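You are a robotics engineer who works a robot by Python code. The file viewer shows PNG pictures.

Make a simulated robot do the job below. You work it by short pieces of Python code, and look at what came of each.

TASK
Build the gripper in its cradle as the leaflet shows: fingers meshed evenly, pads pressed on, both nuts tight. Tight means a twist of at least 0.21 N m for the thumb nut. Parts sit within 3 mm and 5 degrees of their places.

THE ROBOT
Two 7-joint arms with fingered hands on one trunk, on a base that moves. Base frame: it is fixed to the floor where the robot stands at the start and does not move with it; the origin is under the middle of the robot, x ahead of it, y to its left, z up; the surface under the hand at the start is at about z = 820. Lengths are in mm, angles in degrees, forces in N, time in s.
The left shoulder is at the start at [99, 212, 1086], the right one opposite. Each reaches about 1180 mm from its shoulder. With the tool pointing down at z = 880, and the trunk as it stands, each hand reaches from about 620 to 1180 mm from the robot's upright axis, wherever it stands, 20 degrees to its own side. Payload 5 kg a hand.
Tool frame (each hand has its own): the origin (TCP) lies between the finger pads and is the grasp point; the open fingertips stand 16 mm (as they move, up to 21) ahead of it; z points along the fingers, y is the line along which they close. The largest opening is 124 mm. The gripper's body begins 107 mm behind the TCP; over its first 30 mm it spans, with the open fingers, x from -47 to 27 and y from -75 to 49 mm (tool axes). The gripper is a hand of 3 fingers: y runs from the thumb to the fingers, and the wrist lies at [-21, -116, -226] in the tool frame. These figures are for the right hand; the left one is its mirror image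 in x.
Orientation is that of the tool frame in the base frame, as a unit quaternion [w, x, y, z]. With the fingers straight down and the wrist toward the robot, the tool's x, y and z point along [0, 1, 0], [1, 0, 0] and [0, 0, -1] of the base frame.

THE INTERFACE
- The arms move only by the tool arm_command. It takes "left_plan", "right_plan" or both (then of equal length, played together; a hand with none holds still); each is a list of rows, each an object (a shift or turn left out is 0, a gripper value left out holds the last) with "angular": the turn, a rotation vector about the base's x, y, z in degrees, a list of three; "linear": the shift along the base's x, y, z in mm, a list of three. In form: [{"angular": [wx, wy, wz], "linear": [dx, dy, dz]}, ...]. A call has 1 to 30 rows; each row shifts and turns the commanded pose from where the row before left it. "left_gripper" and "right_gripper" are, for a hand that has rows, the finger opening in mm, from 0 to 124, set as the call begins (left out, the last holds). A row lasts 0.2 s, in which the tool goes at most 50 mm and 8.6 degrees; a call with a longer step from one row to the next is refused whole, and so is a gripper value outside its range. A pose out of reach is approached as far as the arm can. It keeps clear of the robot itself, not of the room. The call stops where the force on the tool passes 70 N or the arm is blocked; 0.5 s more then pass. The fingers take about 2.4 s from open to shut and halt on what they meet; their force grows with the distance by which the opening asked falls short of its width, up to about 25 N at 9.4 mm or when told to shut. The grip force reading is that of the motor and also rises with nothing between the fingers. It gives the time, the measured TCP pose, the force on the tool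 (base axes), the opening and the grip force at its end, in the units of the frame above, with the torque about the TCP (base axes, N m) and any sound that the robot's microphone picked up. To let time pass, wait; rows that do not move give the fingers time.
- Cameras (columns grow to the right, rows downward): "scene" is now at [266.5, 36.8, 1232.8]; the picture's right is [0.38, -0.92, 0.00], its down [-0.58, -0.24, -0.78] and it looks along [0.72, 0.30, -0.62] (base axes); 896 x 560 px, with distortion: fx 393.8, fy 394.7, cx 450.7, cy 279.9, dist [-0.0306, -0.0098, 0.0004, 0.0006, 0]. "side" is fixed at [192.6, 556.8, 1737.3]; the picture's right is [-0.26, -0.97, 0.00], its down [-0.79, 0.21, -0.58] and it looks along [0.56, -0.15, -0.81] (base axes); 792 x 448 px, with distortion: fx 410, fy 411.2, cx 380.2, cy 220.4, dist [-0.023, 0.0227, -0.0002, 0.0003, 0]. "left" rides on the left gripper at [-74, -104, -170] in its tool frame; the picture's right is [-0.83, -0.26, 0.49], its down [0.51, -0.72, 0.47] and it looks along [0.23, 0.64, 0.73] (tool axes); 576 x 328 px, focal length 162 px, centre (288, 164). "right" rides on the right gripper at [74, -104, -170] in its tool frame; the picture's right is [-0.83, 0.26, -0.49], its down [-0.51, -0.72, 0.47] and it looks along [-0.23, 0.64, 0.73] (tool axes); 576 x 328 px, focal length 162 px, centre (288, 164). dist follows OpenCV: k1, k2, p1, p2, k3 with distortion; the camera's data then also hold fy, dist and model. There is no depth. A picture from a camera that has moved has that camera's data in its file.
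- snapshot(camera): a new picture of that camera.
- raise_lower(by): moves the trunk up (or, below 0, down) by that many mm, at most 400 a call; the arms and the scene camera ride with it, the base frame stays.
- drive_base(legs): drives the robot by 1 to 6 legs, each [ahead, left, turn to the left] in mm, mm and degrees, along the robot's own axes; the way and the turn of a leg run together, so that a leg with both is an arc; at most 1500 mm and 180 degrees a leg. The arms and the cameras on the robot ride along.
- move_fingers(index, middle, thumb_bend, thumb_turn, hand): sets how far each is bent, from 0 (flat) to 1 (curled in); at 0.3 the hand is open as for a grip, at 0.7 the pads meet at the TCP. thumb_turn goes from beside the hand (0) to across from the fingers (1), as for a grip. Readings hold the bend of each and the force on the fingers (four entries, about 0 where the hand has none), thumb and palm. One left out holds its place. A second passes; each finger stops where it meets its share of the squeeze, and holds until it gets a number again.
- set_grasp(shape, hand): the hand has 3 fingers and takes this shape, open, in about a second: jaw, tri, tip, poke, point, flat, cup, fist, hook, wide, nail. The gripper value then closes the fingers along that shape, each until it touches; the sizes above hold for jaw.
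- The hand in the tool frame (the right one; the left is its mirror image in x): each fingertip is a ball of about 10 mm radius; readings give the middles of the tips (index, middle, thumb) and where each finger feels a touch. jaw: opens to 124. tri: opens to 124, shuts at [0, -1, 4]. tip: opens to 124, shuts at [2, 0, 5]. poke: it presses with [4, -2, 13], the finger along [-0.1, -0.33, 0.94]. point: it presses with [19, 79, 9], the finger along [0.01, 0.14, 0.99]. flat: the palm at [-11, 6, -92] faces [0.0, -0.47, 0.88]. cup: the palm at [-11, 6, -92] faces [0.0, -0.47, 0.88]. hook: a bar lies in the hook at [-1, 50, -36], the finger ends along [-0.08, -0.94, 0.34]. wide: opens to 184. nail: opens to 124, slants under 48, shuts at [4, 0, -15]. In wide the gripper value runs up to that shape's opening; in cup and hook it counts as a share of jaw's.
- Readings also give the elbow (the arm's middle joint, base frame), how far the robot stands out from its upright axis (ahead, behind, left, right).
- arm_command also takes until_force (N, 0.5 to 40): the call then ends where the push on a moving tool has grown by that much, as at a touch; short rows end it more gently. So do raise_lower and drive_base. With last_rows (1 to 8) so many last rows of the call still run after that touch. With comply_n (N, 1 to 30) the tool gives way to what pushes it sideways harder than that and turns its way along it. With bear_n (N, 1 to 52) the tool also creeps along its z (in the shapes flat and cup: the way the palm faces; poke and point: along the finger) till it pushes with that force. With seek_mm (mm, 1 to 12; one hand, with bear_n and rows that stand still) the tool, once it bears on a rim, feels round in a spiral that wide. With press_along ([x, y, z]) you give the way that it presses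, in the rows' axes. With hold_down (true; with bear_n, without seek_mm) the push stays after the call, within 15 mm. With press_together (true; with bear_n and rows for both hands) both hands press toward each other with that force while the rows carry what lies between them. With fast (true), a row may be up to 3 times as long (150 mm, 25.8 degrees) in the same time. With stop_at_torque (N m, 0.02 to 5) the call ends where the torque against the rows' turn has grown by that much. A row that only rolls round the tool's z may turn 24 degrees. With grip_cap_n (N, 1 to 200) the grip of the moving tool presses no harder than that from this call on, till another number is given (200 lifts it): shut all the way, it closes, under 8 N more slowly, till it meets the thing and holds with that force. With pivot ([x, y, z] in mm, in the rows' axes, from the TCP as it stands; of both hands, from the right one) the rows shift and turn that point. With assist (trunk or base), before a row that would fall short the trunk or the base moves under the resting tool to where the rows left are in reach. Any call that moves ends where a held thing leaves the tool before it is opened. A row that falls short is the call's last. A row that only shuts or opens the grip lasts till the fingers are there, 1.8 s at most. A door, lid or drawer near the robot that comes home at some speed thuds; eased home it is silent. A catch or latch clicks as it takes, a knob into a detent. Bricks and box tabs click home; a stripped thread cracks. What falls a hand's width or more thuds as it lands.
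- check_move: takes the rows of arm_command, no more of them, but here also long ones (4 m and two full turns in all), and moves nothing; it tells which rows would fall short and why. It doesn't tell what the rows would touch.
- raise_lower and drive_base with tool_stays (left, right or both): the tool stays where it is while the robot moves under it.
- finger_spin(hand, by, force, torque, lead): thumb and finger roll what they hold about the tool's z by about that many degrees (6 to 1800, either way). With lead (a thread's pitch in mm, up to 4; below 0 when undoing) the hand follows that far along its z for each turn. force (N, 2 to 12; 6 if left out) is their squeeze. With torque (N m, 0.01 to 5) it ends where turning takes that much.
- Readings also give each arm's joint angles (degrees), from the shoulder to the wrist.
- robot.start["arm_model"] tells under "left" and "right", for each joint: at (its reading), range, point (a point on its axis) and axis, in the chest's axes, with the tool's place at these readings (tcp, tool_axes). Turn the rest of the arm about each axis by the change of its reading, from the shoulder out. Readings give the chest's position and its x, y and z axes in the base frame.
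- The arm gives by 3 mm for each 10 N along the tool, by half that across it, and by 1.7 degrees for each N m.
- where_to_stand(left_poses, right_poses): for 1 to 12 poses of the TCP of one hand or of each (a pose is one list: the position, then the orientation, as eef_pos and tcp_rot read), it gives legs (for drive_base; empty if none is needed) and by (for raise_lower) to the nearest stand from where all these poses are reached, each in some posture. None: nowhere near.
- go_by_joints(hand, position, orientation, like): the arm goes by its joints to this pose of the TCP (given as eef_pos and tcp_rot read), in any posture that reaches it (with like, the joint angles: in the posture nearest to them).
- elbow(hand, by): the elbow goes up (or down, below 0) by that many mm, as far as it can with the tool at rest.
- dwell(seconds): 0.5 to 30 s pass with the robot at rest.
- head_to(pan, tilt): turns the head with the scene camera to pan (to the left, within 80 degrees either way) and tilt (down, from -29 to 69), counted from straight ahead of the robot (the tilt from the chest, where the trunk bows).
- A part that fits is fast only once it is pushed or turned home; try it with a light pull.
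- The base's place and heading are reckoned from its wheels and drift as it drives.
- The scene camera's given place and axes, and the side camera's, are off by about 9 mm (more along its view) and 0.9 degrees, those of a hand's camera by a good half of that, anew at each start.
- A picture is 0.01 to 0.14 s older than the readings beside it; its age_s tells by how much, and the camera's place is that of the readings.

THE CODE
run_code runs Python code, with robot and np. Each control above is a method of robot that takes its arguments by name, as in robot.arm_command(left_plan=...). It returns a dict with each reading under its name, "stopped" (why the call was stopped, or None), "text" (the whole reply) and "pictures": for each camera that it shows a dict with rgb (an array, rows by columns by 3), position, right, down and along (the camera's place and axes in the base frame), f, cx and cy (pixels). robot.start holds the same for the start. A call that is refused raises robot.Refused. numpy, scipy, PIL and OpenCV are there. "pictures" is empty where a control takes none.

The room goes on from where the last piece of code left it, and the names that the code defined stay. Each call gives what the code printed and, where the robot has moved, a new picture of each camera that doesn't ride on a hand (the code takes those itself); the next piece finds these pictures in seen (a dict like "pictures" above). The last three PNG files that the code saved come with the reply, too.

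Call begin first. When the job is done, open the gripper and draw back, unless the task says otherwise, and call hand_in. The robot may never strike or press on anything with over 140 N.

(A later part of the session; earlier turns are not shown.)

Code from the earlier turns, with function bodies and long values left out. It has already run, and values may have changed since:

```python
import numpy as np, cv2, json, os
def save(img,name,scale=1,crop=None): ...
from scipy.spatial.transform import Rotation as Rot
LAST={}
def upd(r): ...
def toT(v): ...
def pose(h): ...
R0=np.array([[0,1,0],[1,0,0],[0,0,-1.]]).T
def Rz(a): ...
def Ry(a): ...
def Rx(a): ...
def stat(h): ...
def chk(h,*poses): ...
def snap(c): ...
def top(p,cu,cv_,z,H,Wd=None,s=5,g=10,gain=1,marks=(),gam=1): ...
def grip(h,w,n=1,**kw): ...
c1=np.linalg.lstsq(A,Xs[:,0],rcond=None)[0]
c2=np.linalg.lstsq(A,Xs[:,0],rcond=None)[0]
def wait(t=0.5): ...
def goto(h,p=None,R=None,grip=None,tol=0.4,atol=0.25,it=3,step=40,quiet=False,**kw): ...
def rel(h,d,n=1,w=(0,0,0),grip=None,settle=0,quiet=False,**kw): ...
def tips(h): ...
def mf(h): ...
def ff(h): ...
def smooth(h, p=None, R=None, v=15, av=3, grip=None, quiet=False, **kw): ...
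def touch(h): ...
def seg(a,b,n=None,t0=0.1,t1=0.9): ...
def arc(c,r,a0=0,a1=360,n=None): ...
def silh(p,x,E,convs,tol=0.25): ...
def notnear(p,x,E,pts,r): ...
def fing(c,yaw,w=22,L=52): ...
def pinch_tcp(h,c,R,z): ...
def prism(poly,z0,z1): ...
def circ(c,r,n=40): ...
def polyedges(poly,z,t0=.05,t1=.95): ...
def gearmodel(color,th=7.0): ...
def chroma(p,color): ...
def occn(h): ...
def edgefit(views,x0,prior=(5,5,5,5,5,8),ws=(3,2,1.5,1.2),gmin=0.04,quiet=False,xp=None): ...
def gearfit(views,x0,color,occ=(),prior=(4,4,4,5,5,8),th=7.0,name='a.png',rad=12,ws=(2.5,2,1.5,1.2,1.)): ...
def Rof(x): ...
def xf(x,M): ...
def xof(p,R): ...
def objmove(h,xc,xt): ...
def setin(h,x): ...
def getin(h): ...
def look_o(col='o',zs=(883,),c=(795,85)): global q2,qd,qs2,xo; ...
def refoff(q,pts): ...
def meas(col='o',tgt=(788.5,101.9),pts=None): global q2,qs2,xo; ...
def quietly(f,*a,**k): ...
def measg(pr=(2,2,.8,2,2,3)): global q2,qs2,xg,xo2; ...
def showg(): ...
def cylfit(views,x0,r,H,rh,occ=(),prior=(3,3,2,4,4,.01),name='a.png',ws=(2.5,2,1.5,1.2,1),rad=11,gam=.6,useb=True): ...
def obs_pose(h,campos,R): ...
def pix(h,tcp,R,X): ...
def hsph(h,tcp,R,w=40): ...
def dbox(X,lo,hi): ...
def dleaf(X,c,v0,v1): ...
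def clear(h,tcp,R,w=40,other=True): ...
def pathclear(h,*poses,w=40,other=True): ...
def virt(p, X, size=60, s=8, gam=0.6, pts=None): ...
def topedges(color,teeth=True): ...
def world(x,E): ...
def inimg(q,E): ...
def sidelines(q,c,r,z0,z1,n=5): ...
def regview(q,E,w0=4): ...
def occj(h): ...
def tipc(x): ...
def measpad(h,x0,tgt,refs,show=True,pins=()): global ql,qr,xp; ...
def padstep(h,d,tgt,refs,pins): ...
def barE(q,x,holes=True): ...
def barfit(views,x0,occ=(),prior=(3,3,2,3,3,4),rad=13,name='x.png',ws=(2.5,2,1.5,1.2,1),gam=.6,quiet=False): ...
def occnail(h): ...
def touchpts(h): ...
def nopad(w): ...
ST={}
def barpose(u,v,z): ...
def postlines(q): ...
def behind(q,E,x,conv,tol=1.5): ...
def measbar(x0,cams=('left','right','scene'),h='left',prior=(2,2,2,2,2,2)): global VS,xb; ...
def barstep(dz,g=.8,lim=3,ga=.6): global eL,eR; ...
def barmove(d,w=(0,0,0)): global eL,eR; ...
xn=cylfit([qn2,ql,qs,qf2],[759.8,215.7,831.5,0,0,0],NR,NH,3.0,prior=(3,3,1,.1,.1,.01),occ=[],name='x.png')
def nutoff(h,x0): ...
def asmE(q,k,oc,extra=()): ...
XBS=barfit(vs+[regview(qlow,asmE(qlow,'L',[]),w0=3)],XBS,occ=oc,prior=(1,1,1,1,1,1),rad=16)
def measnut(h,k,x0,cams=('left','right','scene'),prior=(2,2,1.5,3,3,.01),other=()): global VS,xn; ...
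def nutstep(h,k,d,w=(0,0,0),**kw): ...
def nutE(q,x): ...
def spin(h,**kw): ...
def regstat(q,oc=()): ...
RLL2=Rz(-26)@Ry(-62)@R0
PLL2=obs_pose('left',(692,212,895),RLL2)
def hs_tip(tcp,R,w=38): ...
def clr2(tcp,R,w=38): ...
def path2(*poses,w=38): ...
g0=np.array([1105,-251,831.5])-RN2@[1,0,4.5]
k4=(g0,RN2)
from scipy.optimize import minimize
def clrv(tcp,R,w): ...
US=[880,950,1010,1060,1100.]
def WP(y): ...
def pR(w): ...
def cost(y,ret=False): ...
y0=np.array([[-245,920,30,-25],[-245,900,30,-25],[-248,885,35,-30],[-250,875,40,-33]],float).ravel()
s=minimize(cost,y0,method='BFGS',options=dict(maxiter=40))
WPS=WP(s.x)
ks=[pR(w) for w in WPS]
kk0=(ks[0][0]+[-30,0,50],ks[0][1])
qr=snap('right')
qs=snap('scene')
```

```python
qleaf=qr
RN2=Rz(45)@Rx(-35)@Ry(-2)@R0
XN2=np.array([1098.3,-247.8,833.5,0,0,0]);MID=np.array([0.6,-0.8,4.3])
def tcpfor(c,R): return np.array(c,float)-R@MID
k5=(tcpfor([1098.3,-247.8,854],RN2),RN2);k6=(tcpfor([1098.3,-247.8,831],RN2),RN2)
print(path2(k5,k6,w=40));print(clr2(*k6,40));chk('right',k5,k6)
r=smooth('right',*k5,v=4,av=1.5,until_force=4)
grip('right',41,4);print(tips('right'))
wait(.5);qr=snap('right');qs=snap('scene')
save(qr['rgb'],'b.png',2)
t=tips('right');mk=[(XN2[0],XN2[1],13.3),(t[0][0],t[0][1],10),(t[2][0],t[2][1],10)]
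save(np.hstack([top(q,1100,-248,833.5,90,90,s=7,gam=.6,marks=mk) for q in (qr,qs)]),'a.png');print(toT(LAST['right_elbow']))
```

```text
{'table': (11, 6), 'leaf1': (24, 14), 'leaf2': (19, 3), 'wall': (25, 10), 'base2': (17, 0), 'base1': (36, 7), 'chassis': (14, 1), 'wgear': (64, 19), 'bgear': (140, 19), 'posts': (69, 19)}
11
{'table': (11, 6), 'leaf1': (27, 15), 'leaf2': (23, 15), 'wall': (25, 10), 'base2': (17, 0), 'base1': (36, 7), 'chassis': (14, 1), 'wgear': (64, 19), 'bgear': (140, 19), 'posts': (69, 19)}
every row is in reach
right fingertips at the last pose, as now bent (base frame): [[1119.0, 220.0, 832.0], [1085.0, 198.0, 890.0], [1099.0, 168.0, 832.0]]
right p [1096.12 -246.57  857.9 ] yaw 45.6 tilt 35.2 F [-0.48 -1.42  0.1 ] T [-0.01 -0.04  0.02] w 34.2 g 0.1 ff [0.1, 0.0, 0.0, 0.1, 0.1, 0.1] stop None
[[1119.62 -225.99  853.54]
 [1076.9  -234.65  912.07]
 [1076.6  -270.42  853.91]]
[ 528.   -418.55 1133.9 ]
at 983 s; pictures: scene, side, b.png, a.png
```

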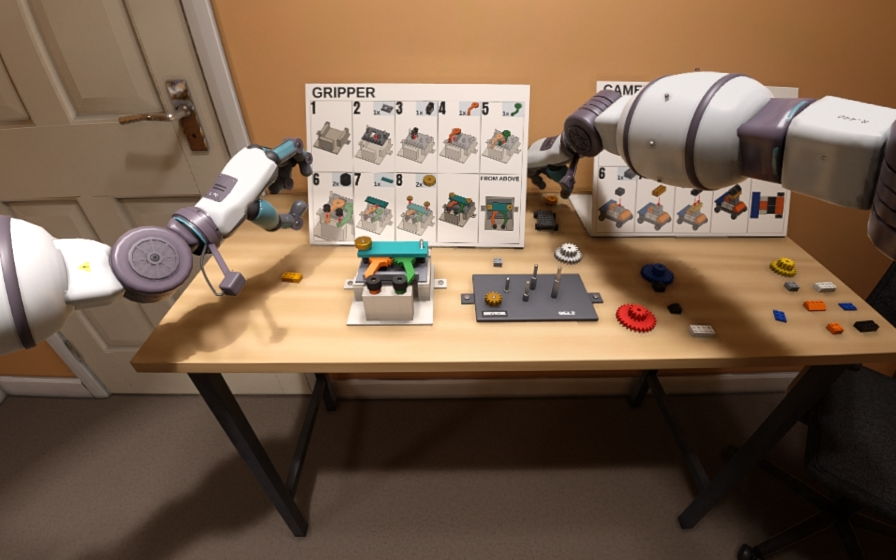

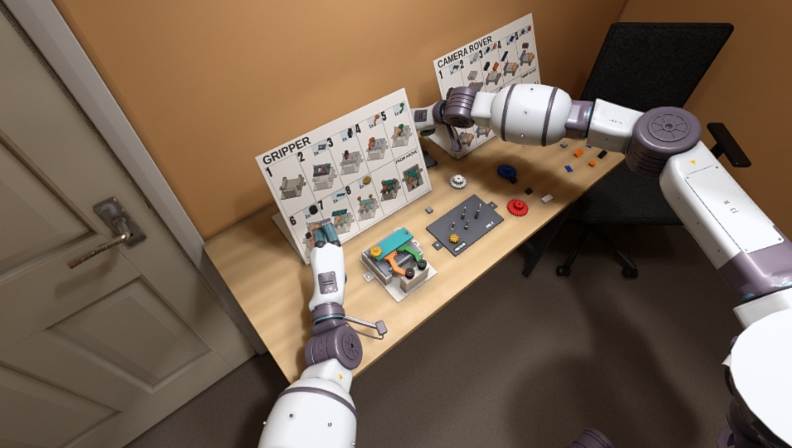

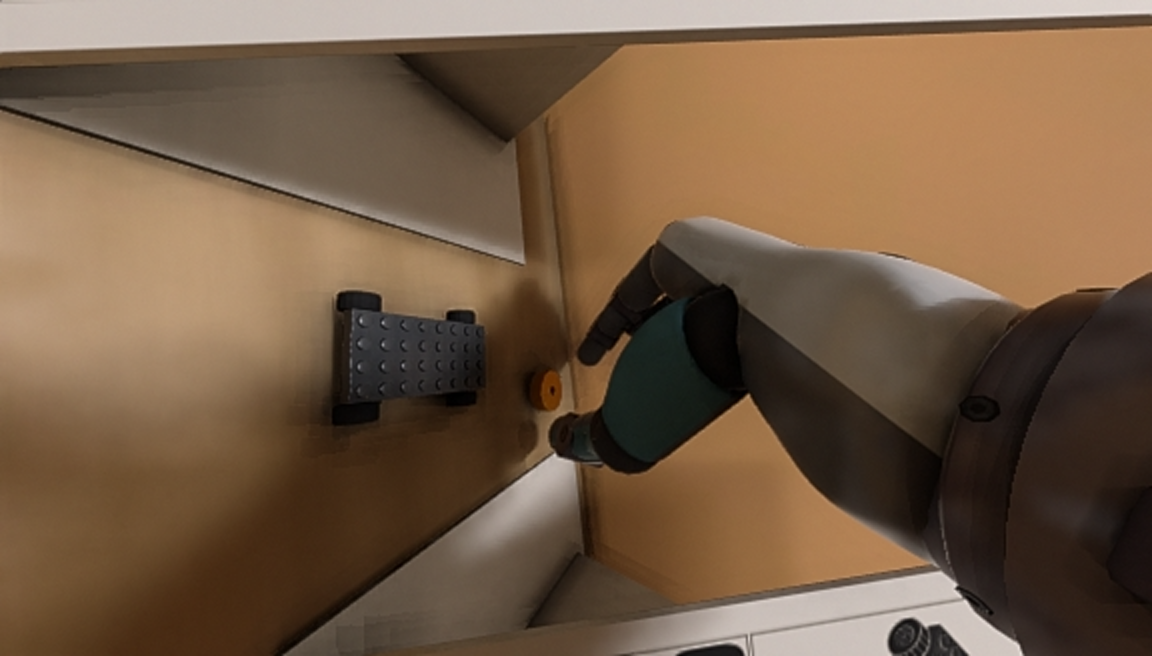

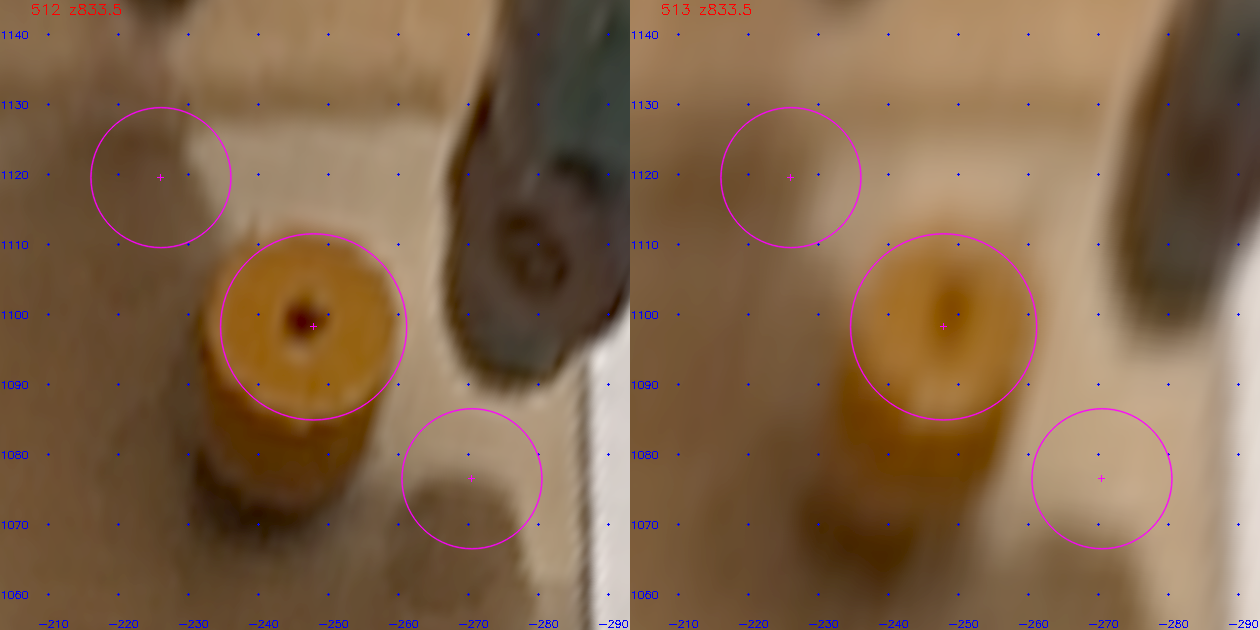

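```python
tg=tcpfor([1098.4,-247.0,831],RN2)
smooth('right',tg+[0,0,10],RN2,v=3,av=1,until_force=4);goto('right',tg+[0,0,5],RN2,it=2,step=3)
for i in range(10):
    p=pose('right')[0];d=np.clip((tg-p)*.5,-.8,.8);d[2]=-1.0
    rel('right',d,settle=3,quiet=True);t=tips('right');print(pose('right')[0],t[[0,2],2],ff('right'),mf('right'))
    if ff('right').sum()>0.7 or mf('right')[2]>1 or t[[0,2],2].mean()<830: break
print(touch('right'))
qr=snap('right');qs=snap('scene');t=tips('right');mk=[(XN2[0],XN2[1],13.3),(t[0][0],t[0][1],10),(t[2][0],t[2][1],10)]
save(np.hstack([top(q,1100,-248,833.5,90,90,s=7,gam=.6,marks=mk) for q in (qr,qs)]),'a.png')
save(np.hstack([virt(q,XN2[:3],90,7,gam=.55) for q in (qr,qs)]),'b.png')
```

```text
right p [1098.14 -245.35  846.  ] yaw 46.5 tilt 35.1 F [-0.12 -0.28  0.7 ] T [0.01 0.01 0.01] w 38.3 g 0.2 ff [0.0, 0.1, 0.0, 0.0, 0.0, 0.0] stop None
right p [1096.77 -245.    840.2 ] yaw 45.9 tilt 35.1 F [-0.37  0.15  0.4 ] T [-0.01 -0.02  0.02] w 38.3 g 0.1 ff [0.0, 0.0, 0.0, 0.1, 0.1, 0.0] stop None
[1096.65 -242.67  837.9 ] [833.52 833.92] [0. 0. 0. 0. 0. 0.] [-0.13  0.31 -0.1 ]
[1097.35 -243.61  838.1 ] [833.78 834.06] [0.  0.  0.1 0.  0.  0.1] [ 0.08 -0.09  0.26]
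[1097.02 -245.97  837.8 ] [833.44 833.8 ] [0.  0.1 0.1 0.  0.4 0.1] [0.34 0.19 0.54]
right_touch: [-, -, [5.1, -36.2, 16.2]]
at 990 s; pictures: scene, side, a.png, b.png
```

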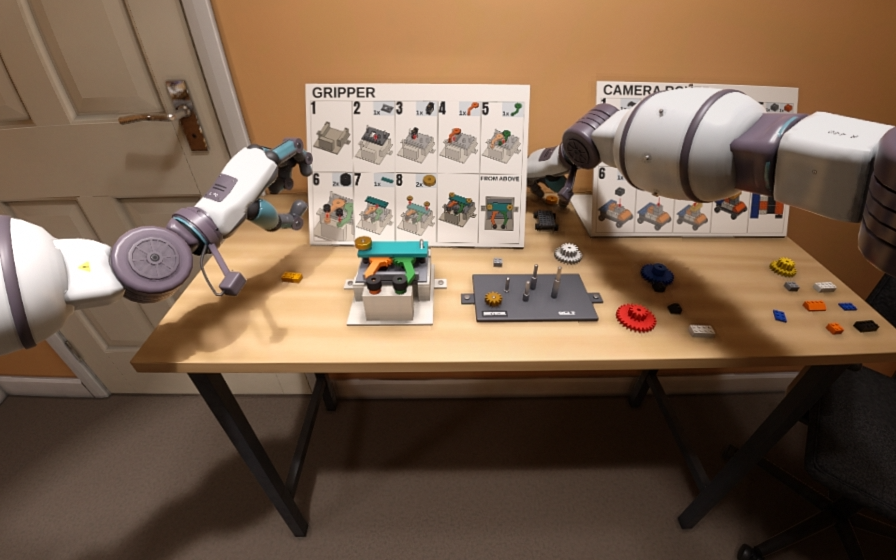

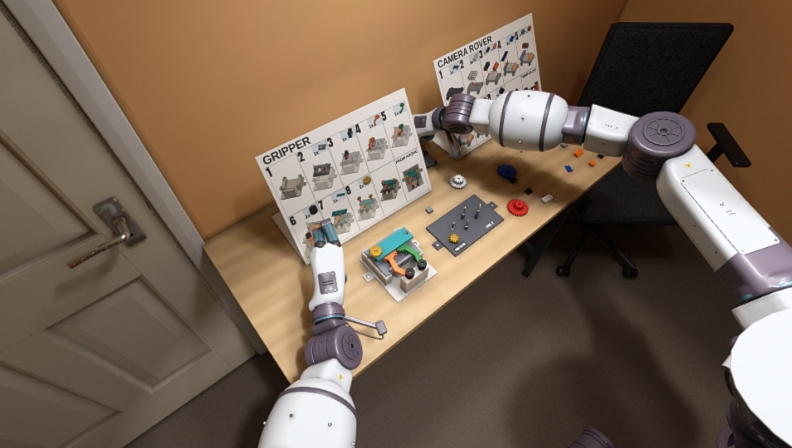

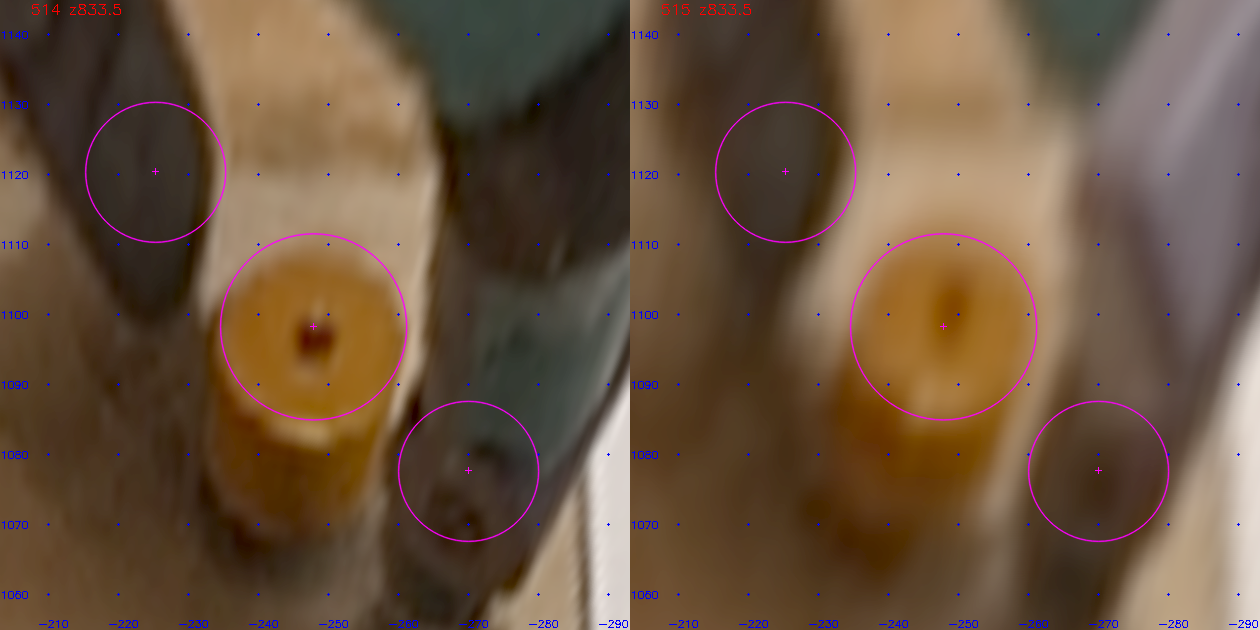

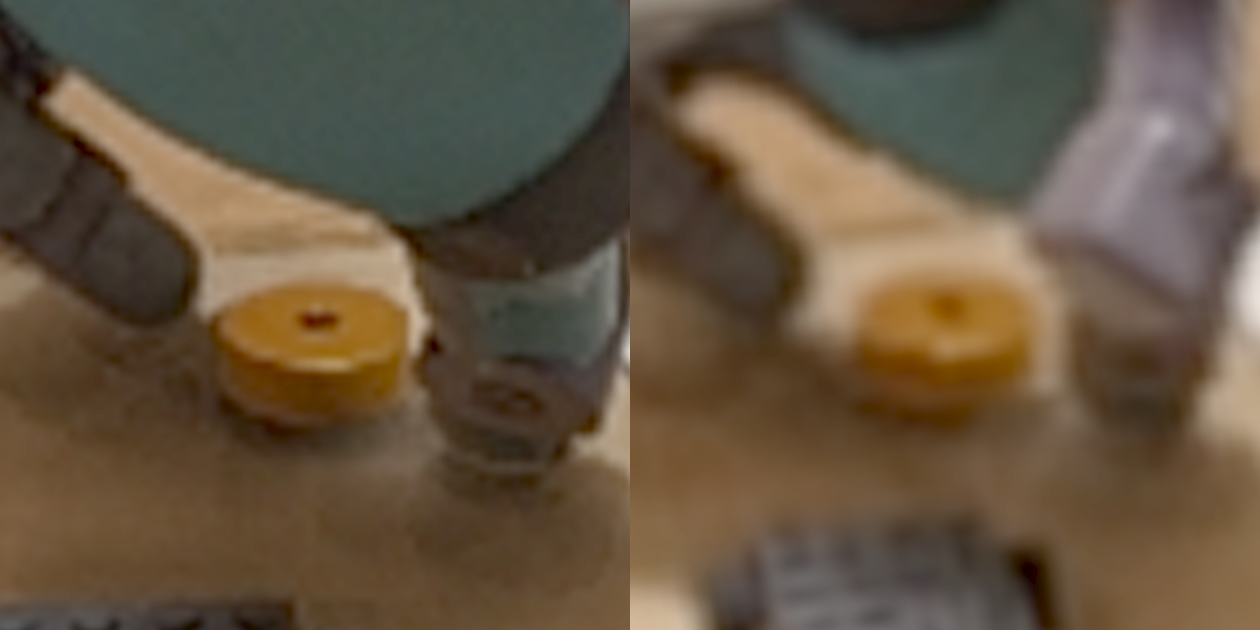

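```python
p,R=pose('right');t=tips('right')
ax=np.array([-np.sin(np.radians(46)),np.cos(np.radians(46)),0]);D=Rot.from_rotvec(np.radians(2.0)*ax).as_matrix()
pn=t[2]+D@(p-t[2])+[-0.7,0,0];print(pn-p,(t[2]+D@(t[0]-t[2]))-t[0])
rel('right',pn-p,2,w=2.0*ax,settle=4);print(tips('right'),touch('right'),mf('right'))
grip('right',0,10,grip_cap_n=6);stat('right');print(touch('right'),tips('right'),mf('right'))
qr=snap('right');qs=snap('scene')
save(np.hstack([virt(q,XN2[:3],90,7,gam=.55) for q in (qr,qs)]),'b.png')
```

```text
[-0.62  0.09 -1.07] [-0.03 -0.04 -2.16]
right p [1096.87 -245.8   835.9 ] yaw 46.0 tilt 35.0 F [0.78 0.32 1.6 ] T [ 0.03 -0.03 -0.01] w 42.5 g 0.1 ff [1.4, 0.1, 0.0, 0.0, 0.0, 0.0] stop None
[[1117.99 -225.22  832.48]
 [1079.1  -232.55  890.25]
 [1076.48 -270.63  832.99]] right_touch: [[5.3, 32.5, 15.9], -, -] [ 0.53 -0.6   1.93]
right p [1095.72 -245.97  837.3 ] yaw 45.9 tilt 35.2 F [ 1.59 -0.34  3.3 ] T [ 0.07 -0.07  0.01] w 18.6 g 6.4 ff [8.7, 0.0, 0.0, 0.0, 5.4, 0.1] stop None
right_touch: [[2.1, 18.0, 10.5], -, [0.8, -13.1, 4.1]] [[1111.56 -232.31  830.59]
 [1072.21 -226.76  902.13]
 [1082.66 -262.74  834.1 ]] [0.72 0.84 2.98]
at 995 s; pictures: scene, side, b.png
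```

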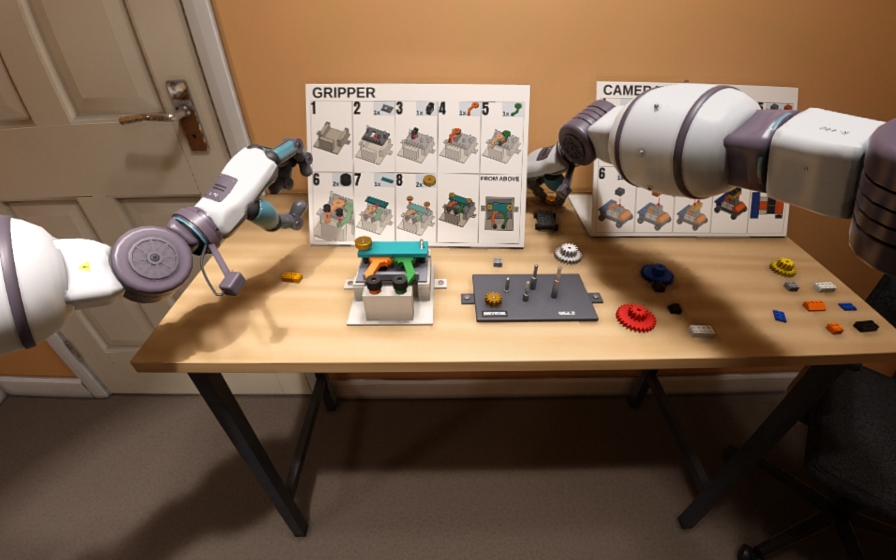

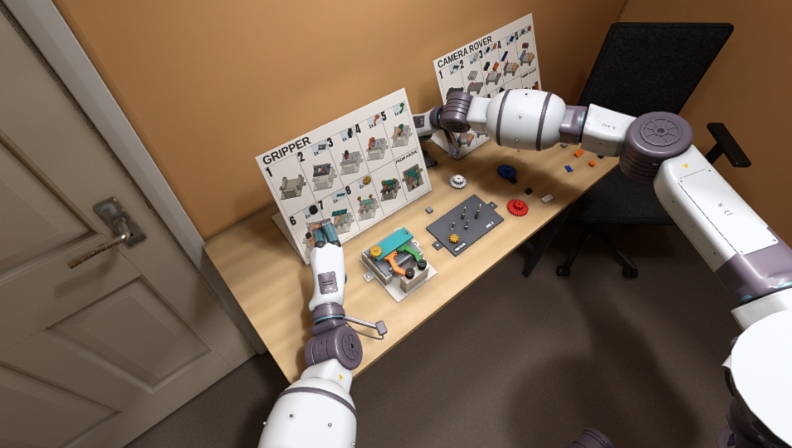

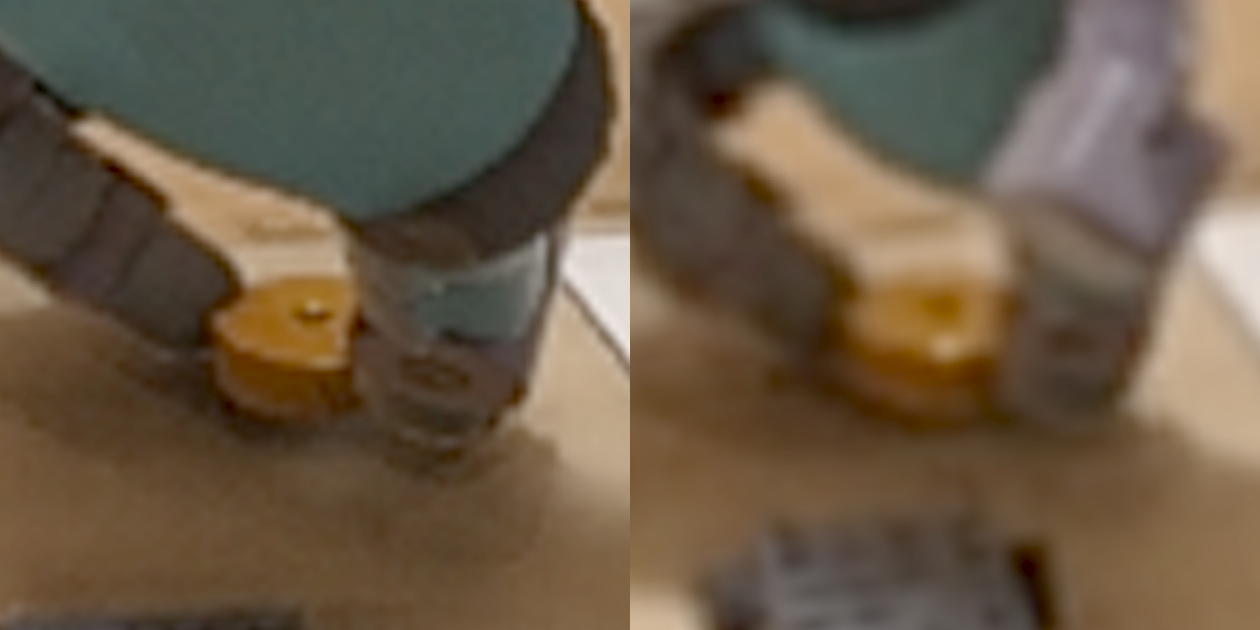

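```python
rel('right',[0,0,9],5,settle=3);print(touch('right'),LAST['right_fingertips'])
for i in range(5):
    wait(1.0);print(LAST['right_width'],ff('right'),mf('right'),touch('right'))
qr=snap('right');qs=snap('scene');p,R=pose('right');c=p+R@[0,0,4]
save(np.hstack([virt(q,c,80,8,gam=.55) for q in (qr,qs)]),'b.png')
```

```text
right p [1096.49 -246.72  843.6 ] yaw 46.0 tilt 35.1 F [-0.18  0.08 -0.3 ] T [0.   0.01 0.05] w 19.0 g 3.0 ff [3.5, 0.0, 0.0, 0.1, 3.6, 0.0] stop None
right_touch: [[1.3, 13.5, 7.0], -, [1.4, -13.2, 5.3]] [[2.2, 20.9, 6.4], [-12.5, -4.4, -66.0], [0.8, -22.4, 3.5]]
19.0 [3.6 0.  0.  0.  3.5 0. ] [-0.17  0.04 -0.52] right_touch: [[0.2, 13.5, 6.4], -, [1.1, -12.9, 5.2]]
19.0 [3.6 0.1 0.  0.  3.6 0.1] [ 0.03 -0.27 -0.5 ] right_touch: [[1.3, 14.7, 7.3], -, [0.7, -12.1, 4.9]]
19.0 [3.6 0.1 0.  0.1 3.6 0.1] [-0.02  0.14 -0.25] right_touch: [[0.8, 13.7, 6.8], -, [1.1, -13.0, 4.7]]
19.0 [3.6 0.1 0.  0.  3.6 0. ] [-0.03 -0.3  -0.37] right_touch: [[2.0, 14.8, 7.0], -, [2.3, -13.1, 5.1]]
19.0 [3.6 0.  0.  0.  3.6 0.1] [ 0.    0.18 -0.51] right_touch: [[1.1, 13.9, 7.0], -, [1.5, -13.3, 4.8]]
at 1002 s; pictures: scene, side, b.png
```

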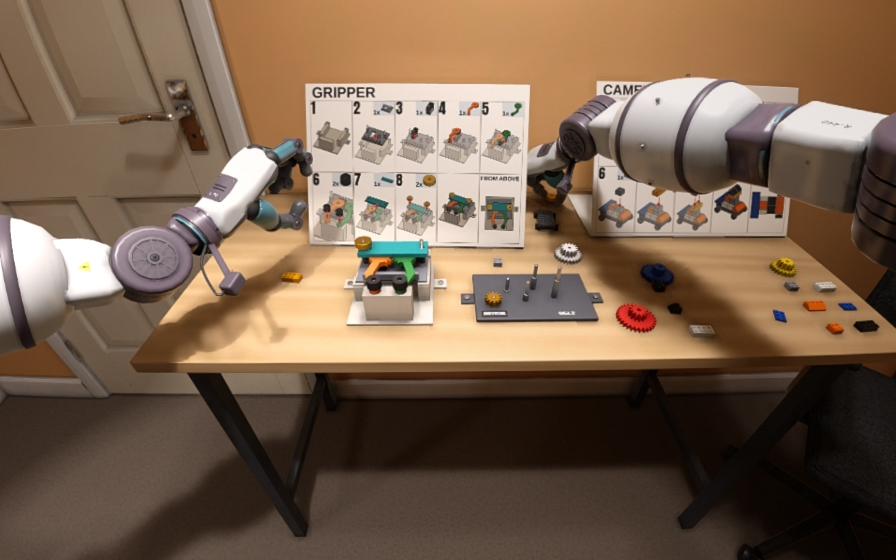

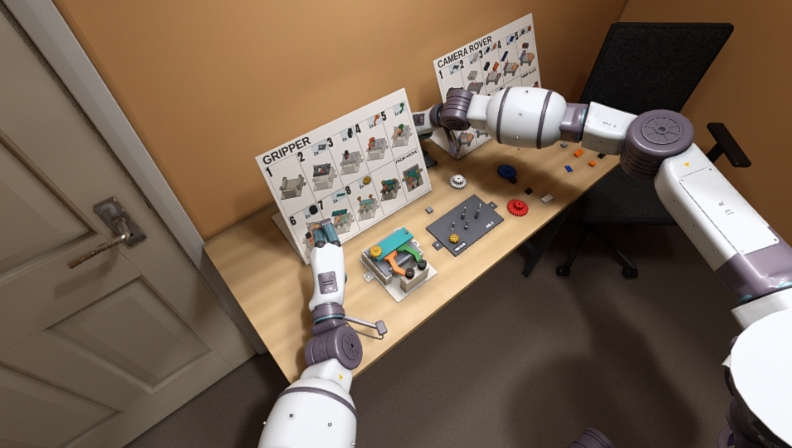

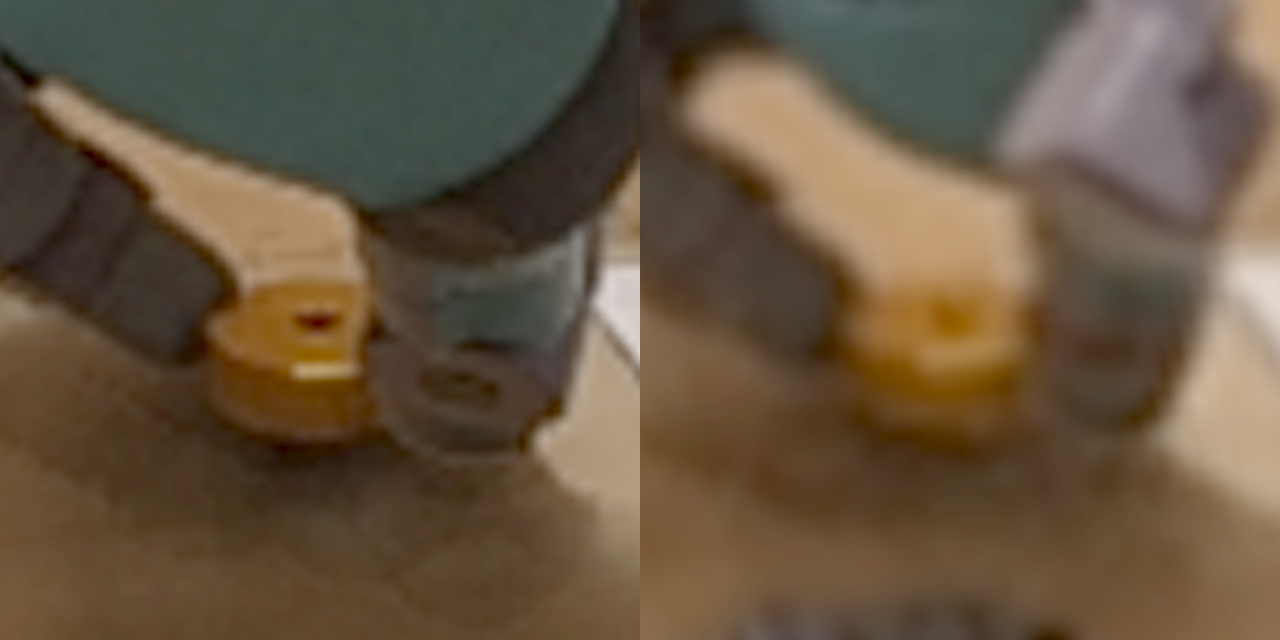

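```python
grip('right',0,8,grip_cap_n=8);stat('right');print(touch('right'))
wait(1.5);print(LAST['right_width'],ff('right'),touch('right'))
w0=LAST['right_width']
if ff('right')[0]>2.5 and w0>17:
    out=[(k5[0]+[0,0,4],k5[1])]+[(k[0]+[0,0,6],k[1]) for k in ks[3::-1]]
    print(path2(*out,w=24))
    for k in out:
        r=smooth('right',*k,v=5,av=1.5);print(touch('right'))
        if r['stopped'] or abs(LAST['right_width']-w0)>2.5: break
qr=snap('right');qs=snap('scene');p,R=pose('right');c=p+R@[0,0,4]
save(np.hstack([virt(q,c,80,8,gam=.55) for q in (qr,qs)]),'b.png')
```

```text
right p [1096.43 -246.59  843.5 ] yaw 46.0 tilt 35.1 F [-0.55  0.77  0.1 ] T [-0.01  0.02  0.  ] w 18.4 g 3.4 ff [4.1, 0.0, 0.1, 0.1, 4.3, 0.0] stop None
right_touch: [[1.1, 14.2, 7.4], -, [0.9, -12.9, 6.0]]
18.4 [4.3 0.1 0.  0.1 4.2 0. ] right_touch: [[1.1, 13.4, 7.3], -, [1.8, -13.3, 5.0]]
{'table': (18, 6), 'leaf1': (23, 15), 'leaf2': (19, 3), 'wall': (24, 10), 'base2': (25, 0), 'base1': (44, 7), 'chassis': (16, 1), 'wgear': (35, 5), 'bgear': (86, 0), 'posts': (36, 1)}
16
right p [1098.39 -246.32  863.6 ] yaw 46.4 tilt 35.0 F [-0.35 -0.83 -0.4 ] T [-0.01  0.    0.03] w 18.3 g 3.6 ff [4.1, 0.0, 0.0, 0.0, 4.2, 0.0] stop None
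right_touch: [[0.5, 13.4, 6.9], -, [0.8, -13.2, 6.3]]
right p [1058.78 -240.23  885.  ] yaw 24.2 tilt 15.7 F [ 0.51  0.44 -0.5 ] T [-0.03  0.01  0.01] w 17.9 g 4.0 ff [3.8, 0.0, 0.0, 0.1, 3.9, 0.0] stop None
right_touch: [[0.3, 13.7, 7.1], -, [0.0, -12.1, 6.3]]
right p [1009.94 -240.48  893.6 ] yaw 19.7 tilt 10.5 F [0.85 0.73 0.1 ] T [ 0.02  0.02 -0.02] w 17.4 g 3.4 ff [4.1, 0.0, 0.0, 0.0, 4.1, 0.1] stop None
right_touch: [[1.6, 14.5, 6.9], -, [1.2, -13.1, 5.8]]
right p [ 949.12 -249.18  899.4 ] yaw 20.6 tilt 7.9 F [ 0.04  0.09 -0.1 ] T [ 0.02 -0.01  0.03] w 19.1 g 3.8 ff [3.8, 0.1, 0.0, 0.0, 3.8, 0.0] stop None
right_touch: [[1.1, 14.3, 6.7], -, [1.8, -13.2, 5.2]]
right p [ 882.6  -249.22  901.4 ] yaw 24.1 tilt 8.6 F [ 1.28 -0.31 -0.1 ] T [0.   0.01 0.01] w 18.7 g 3.4 ff [3.7, 0.0, 0.0, 0.1, 3.6, 0.0] stop None
right_touch: [[0.1, 13.4, 6.2], -, [0.4, -12.4, 5.9]]
at 1024 s; pictures: scene, side, b.png
```

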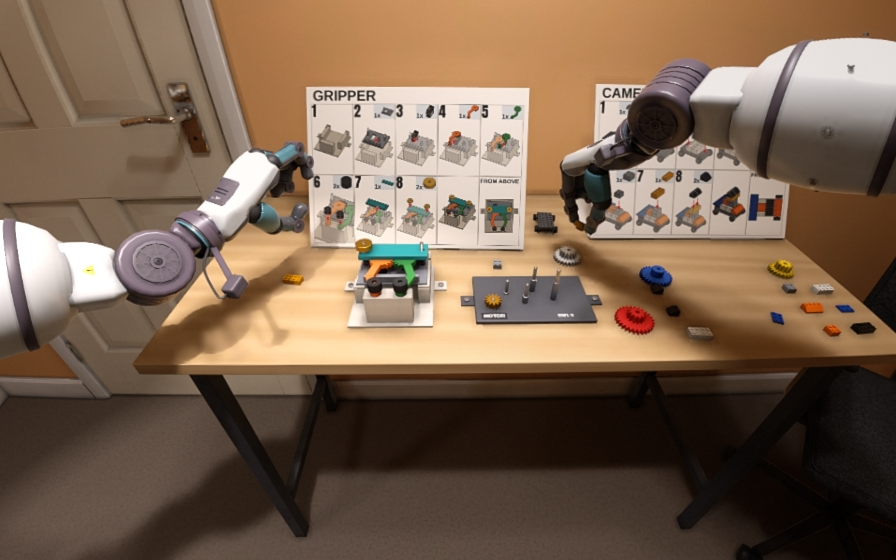

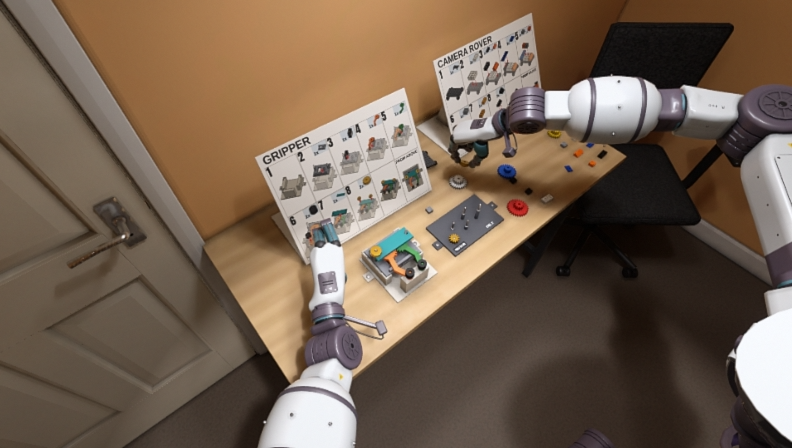

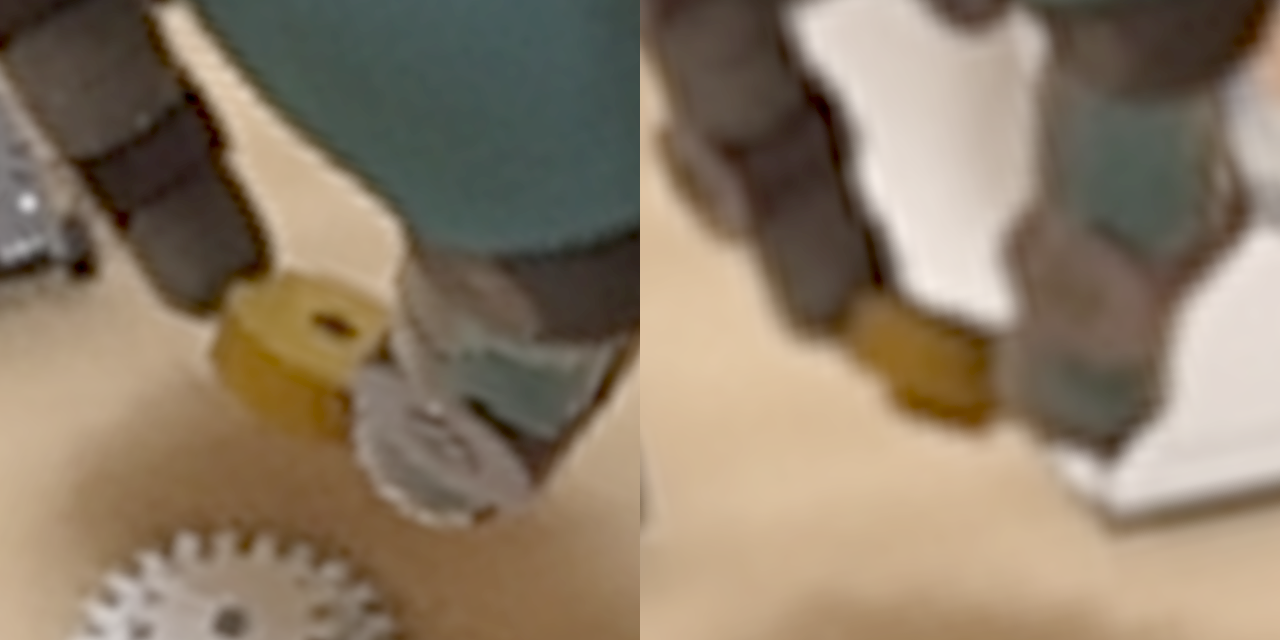

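```python
smooth('left',PLL2+[-6,0,4],RLL2,v=10)
RS=Rz(28)@Rx(-35)@R0
MID=np.array([0.8,0.3,5.5])
s0=(np.array([860,-235,945.]),pose('right')[1]);s1=(np.array([830,-130,960.]),RS);s2=(tcpfor([801.7,34.9,945],RS),RS);s3=(tcpfor([801.7,34.9,908],RS),RS)
print(pathclear('right',s0,s1,s2,w=22),clear('right',*s3,22));path2(s0,s1,s2,w=22);r=chk('right',s0,s1,s2,s3)
if 'every row is in reach' in r['text']:
    for k in (s0,s1,s2):
        smooth('right',*k,v=8,av=2);print(touch('right'))
wait(.5);ql=snap('left');qs=snap('scene');qr=snap('right');p,R=pose('right');c=p+R@MID
save(np.hstack([virt(q,c-[0,0,22],80,7,gam=.6) for q in (ql,qr,qs)]),'a.png')
```

```text
left p [896.33 191.77 910.3 ] yaw -26.2 tilt 62.1 F [ 0.68 -0.18 -0.9 ] T [-0.05 -0.03 -0.01] w 35.8 g 0.1 ff [0.1, 0.0, 0.0, 0.0, 0.0, 0.1] stop None
{'table': (62, 5), 'cradle': (17, 5), 'leaf1': (56, 8), 'leaf2': (68, 9), 'wall': (203, 12), 'other': (61, 8)}
17 {'table': (70, 5), 'cradle': (-13, 0), 'leaf1': (104, 9), 'leaf2': (349, 9), 'wall': (304, 12), 'other': (63, 8)}
{'table': (81, 6), 'leaf1': (58, 7), 'leaf2': (82, 5), 'wall': (215, 10), 'base2': (90, 5), 'base1': (96, 5), 'chassis': (75, 5), 'wgear': (35, 5), 'bgear': (88, 0), 'posts': (37, 1)}
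every row is in reach
right fingertips at the last pose, as now bent (base frame): [[737.0, 356.0, 909.0], [699.0, 355.0, 976.0], [711.0, 323.0, 911.0]]
right p [ 857.67 -235.48  948.1 ] yaw 24.1 tilt 8.7 F [-0.11  0.26 -0.3 ] T [ 0.04 -0.02 -0.02] w 18.2 g 3.1 ff [4.0, 0.0, 0.1, 0.0, 3.7, 0.0] stop None
right_touch: [[1.1, 12.5, 7.1], -, [2.7, -13.4, 6.2]]
right p [ 829.99 -130.48  958.8 ] yaw 28.5 tilt 34.7 F [-0.08  0.58 -0.7 ] T [-0.01 -0.01  0.02] w 17.5 g 3.5 ff [4.1, 0.0, 0.0, 0.0, 4.1, 0.0] stop None
right_touch: [[0.5, 14.2, 7.0], -, [1.2, -13.0, 5.6]]
right p [800.9   36.42 948.7 ] yaw 28.0 tilt 34.8 F [ 0.41 -0.06 -0.3 ] T [ 0.02 -0.04  0.  ] w 17.8 g 3.7 ff [4.1, 0.1, 0.0, 0.1, 4.0, 0.0] stop None
right_touch: [[0.4, 13.8, 7.1], -, [1.8, -13.0, 6.2]]
at 1040 s; pictures: scene, side, a.png
```

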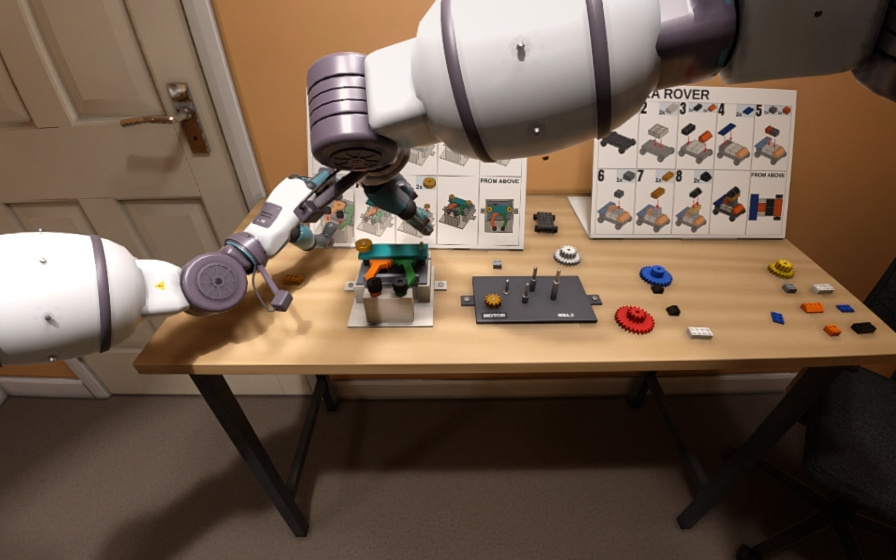

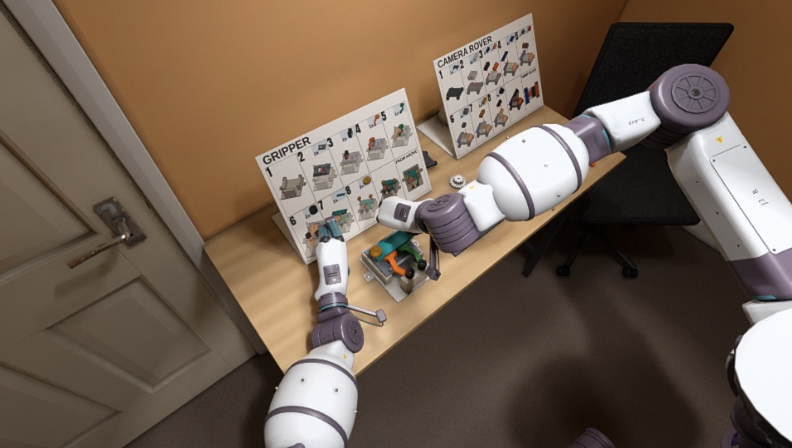

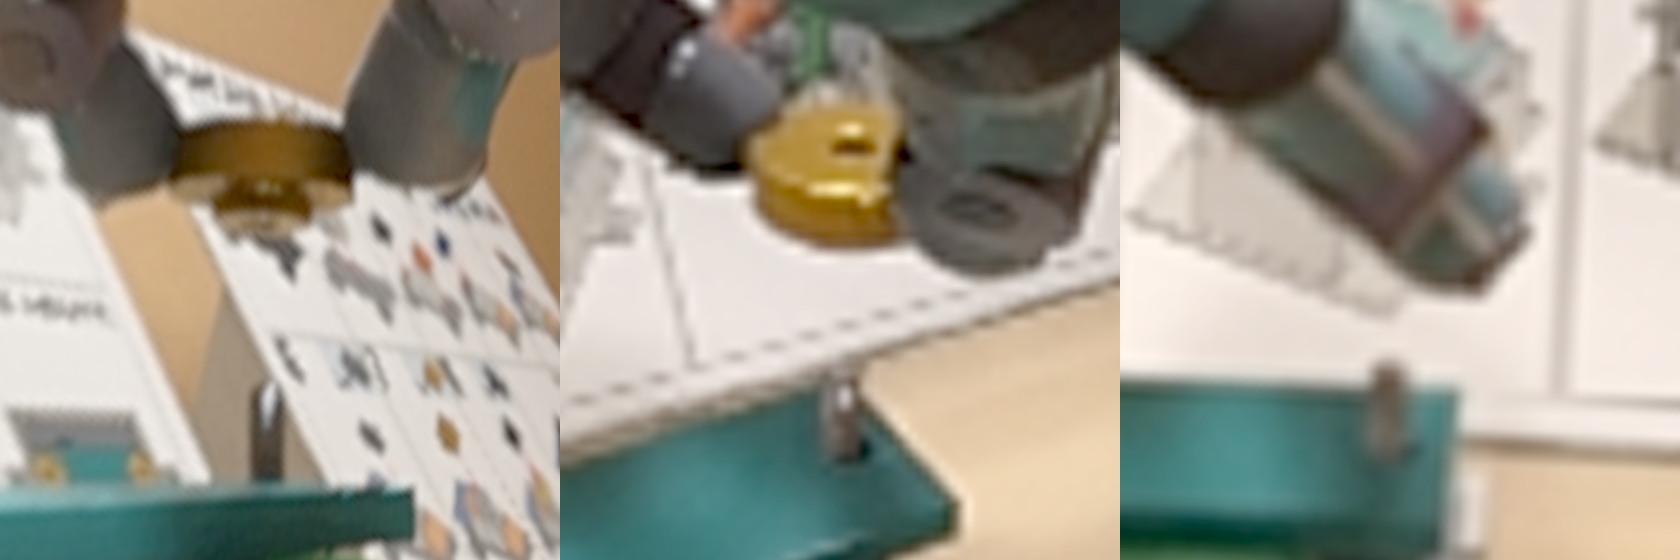

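```python
ND,NT=9.3,13.6
def nutE2(q,x):
    Et=arc((0,0,-.5),13.2,n=48);Eb=arc((0,0,-ND),13.2,n=48);Eh=arc((0,0,-NT),7.1,n=24)
    cd=prism(circ((0,0),13.2,48),-ND,-.5);ch=prism(circ((0,0),7.1,24),-NT,-ND)
    d=Rof(x).T@(q['position']-x[:3]);a=np.arctan2(d[1],d[0])
    E=np.vstack([Et,Eb,Eh]+[seg((13.3*np.cos(t),13.3*np.sin(t),-1),(13.3*np.cos(t),13.3*np.sin(t),-ND),n=6) for t in(a+np.pi/2,a-np.pi/2)]+[seg((7.1*np.cos(t),7.1*np.sin(t),-ND),(7.1*np.cos(t),7.1*np.sin(t),-NT),n=8) for t in(a+np.pi/2,a-np.pi/2)])
    E=E[silh(q,x,E,[cd,ch],.2)]
    if d[2]>.3*np.hypot(d[0],d[1]): E=np.vstack([E,arc((0,0,-1),3.0,n=12)[[0,1,11,5,6,7,2,3,4,8,9,10]]])
    return E
def measnut2(h,k,x0,cams=('left','right'),prior=(2,2,1.5,2,2,.01)):
    global xn,VS
    t=tips(h);p,R=pose(h);oc=[t[0],t[2]];VS=[];Vw=[];x0=np.array(x0,float)
    oc2=[t[2]+R@np.array([0,-.5,-.86])*a for a in(12,24,36,50)]+[t[0]+R@np.array([0,.5,-.86])*a for a in(12,24,36,50)]
    for c_ in cams:
        q=snap(c_);Eb=world(XBS,barE(q,XBS,False));Eb=Eb[np.abs(Eb[:,1]-ST[k][1])<60]
        zt=min(905,x0[2]-NT-4);E=np.vstack([Eb]+([sidelines(q,ST[k],2.7,895,zt,n=12)] if zt>897 else []))
        E=E[notnear(q,np.zeros(6),E,oc+oc2+[x0[:3]-[0,0,5]],15)];q=regview(q,E,w0=3);VS.append(q)
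        E=nutE2(q,x0);Vw.append((q,E[notnear(q,x0,E,oc,10.5)&notnear(q,x0,E,oc2[:2],14)]))
    xn=edgefit(Vw,x0,prior=prior,ws=(3,2,1.5,1.2,1),gmin=.02,quiet=True)
    b=xf(xn,[[0,0,-NT]])[0];e=b[:2]-ST[k][:2]
    print('nut',xn[:5],'botz %.1f'%b[2],'ERR',e,'F',mf(h),'w',LAST[h+'_width'],'tcp',pose(h)[0],ff(h))
    ims=[]
    for q,E in Vw:
        pts=np.vstack([xf(xn,E[:,:3]),arc((*ST[k][:2],905.3),2.7)[:,:3],arc((*ST[k][:2],XBS[2]),2.7)[:,:3],xf(XBS,barE(q,XBS,False)[:,:3])])
        ims.append(virt(q,[*ST[k][:2],(xn[2]+892)/2],64,11,pts=pts,gam=.6))
    save(np.hstack(ims),'a.png');return e
def nutstep2(d,w=(0,0,0),**kw):
    p0=pose('right')[0];rel('right',d,max(1,int(abs(d[2])/3)),w=w,settle=4,quiet=True);x0=xn.copy();x0[:3]+=pose('right')[0]-p0
    return measnut2('right','R',x0,**kw)
e=measnut2('right','R',[c[0],c[1],c[2]+2,0,0,0],prior=(3,3,3,5,5,.01))
e=measnut2('right','R',xn,prior=(3,3,3,5,5,.01))
for dz in (-10,-8): e=nutstep2([np.clip(-e[0]*.7,-2,2),np.clip(-e[1]*.7,-2,2),dz])
```

```text
nut [799.28  35.43 945.06  -6.9   -2.34] botz 931.6 ERR [-1.89 -1.06] F [ 0.33 -0.33  0.26] w 19.1 tcp [800.9   36.42 948.7 ] [4.5 0.  0.  0.  4.3 0. ]
nut [797.25  34.88 944.75  -8.56  -7.95] botz 931.4 ERR [-2.6  -1.99] F [ 0.33 -0.33  0.26] w 19.1 tcp [800.9   36.42 948.7 ] [4.5 0.  0.  0.  4.3 0. ]
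nut [799.1   36.71 935.6   -7.64  -6.13] botz 922.2 ERR [-1.18  0.05] F [ 0.12 -0.27 -0.65] w 18.8 tcp [803.07  39.3  940.1 ] [3.7 0.  0.1 0.  3.9 0. ]
nut [799.54  40.44 927.02  -6.66  -4.  ] botz 913.5 ERR [-1.24  4.01] F [ 0.3  -0.02 -0.55] w 18.8 tcp [803.74  40.65 931.7 ] [3.7 0.1 0.  0.  3.6 0. ]
at 1043 s; pictures: scene, side, a.png
```

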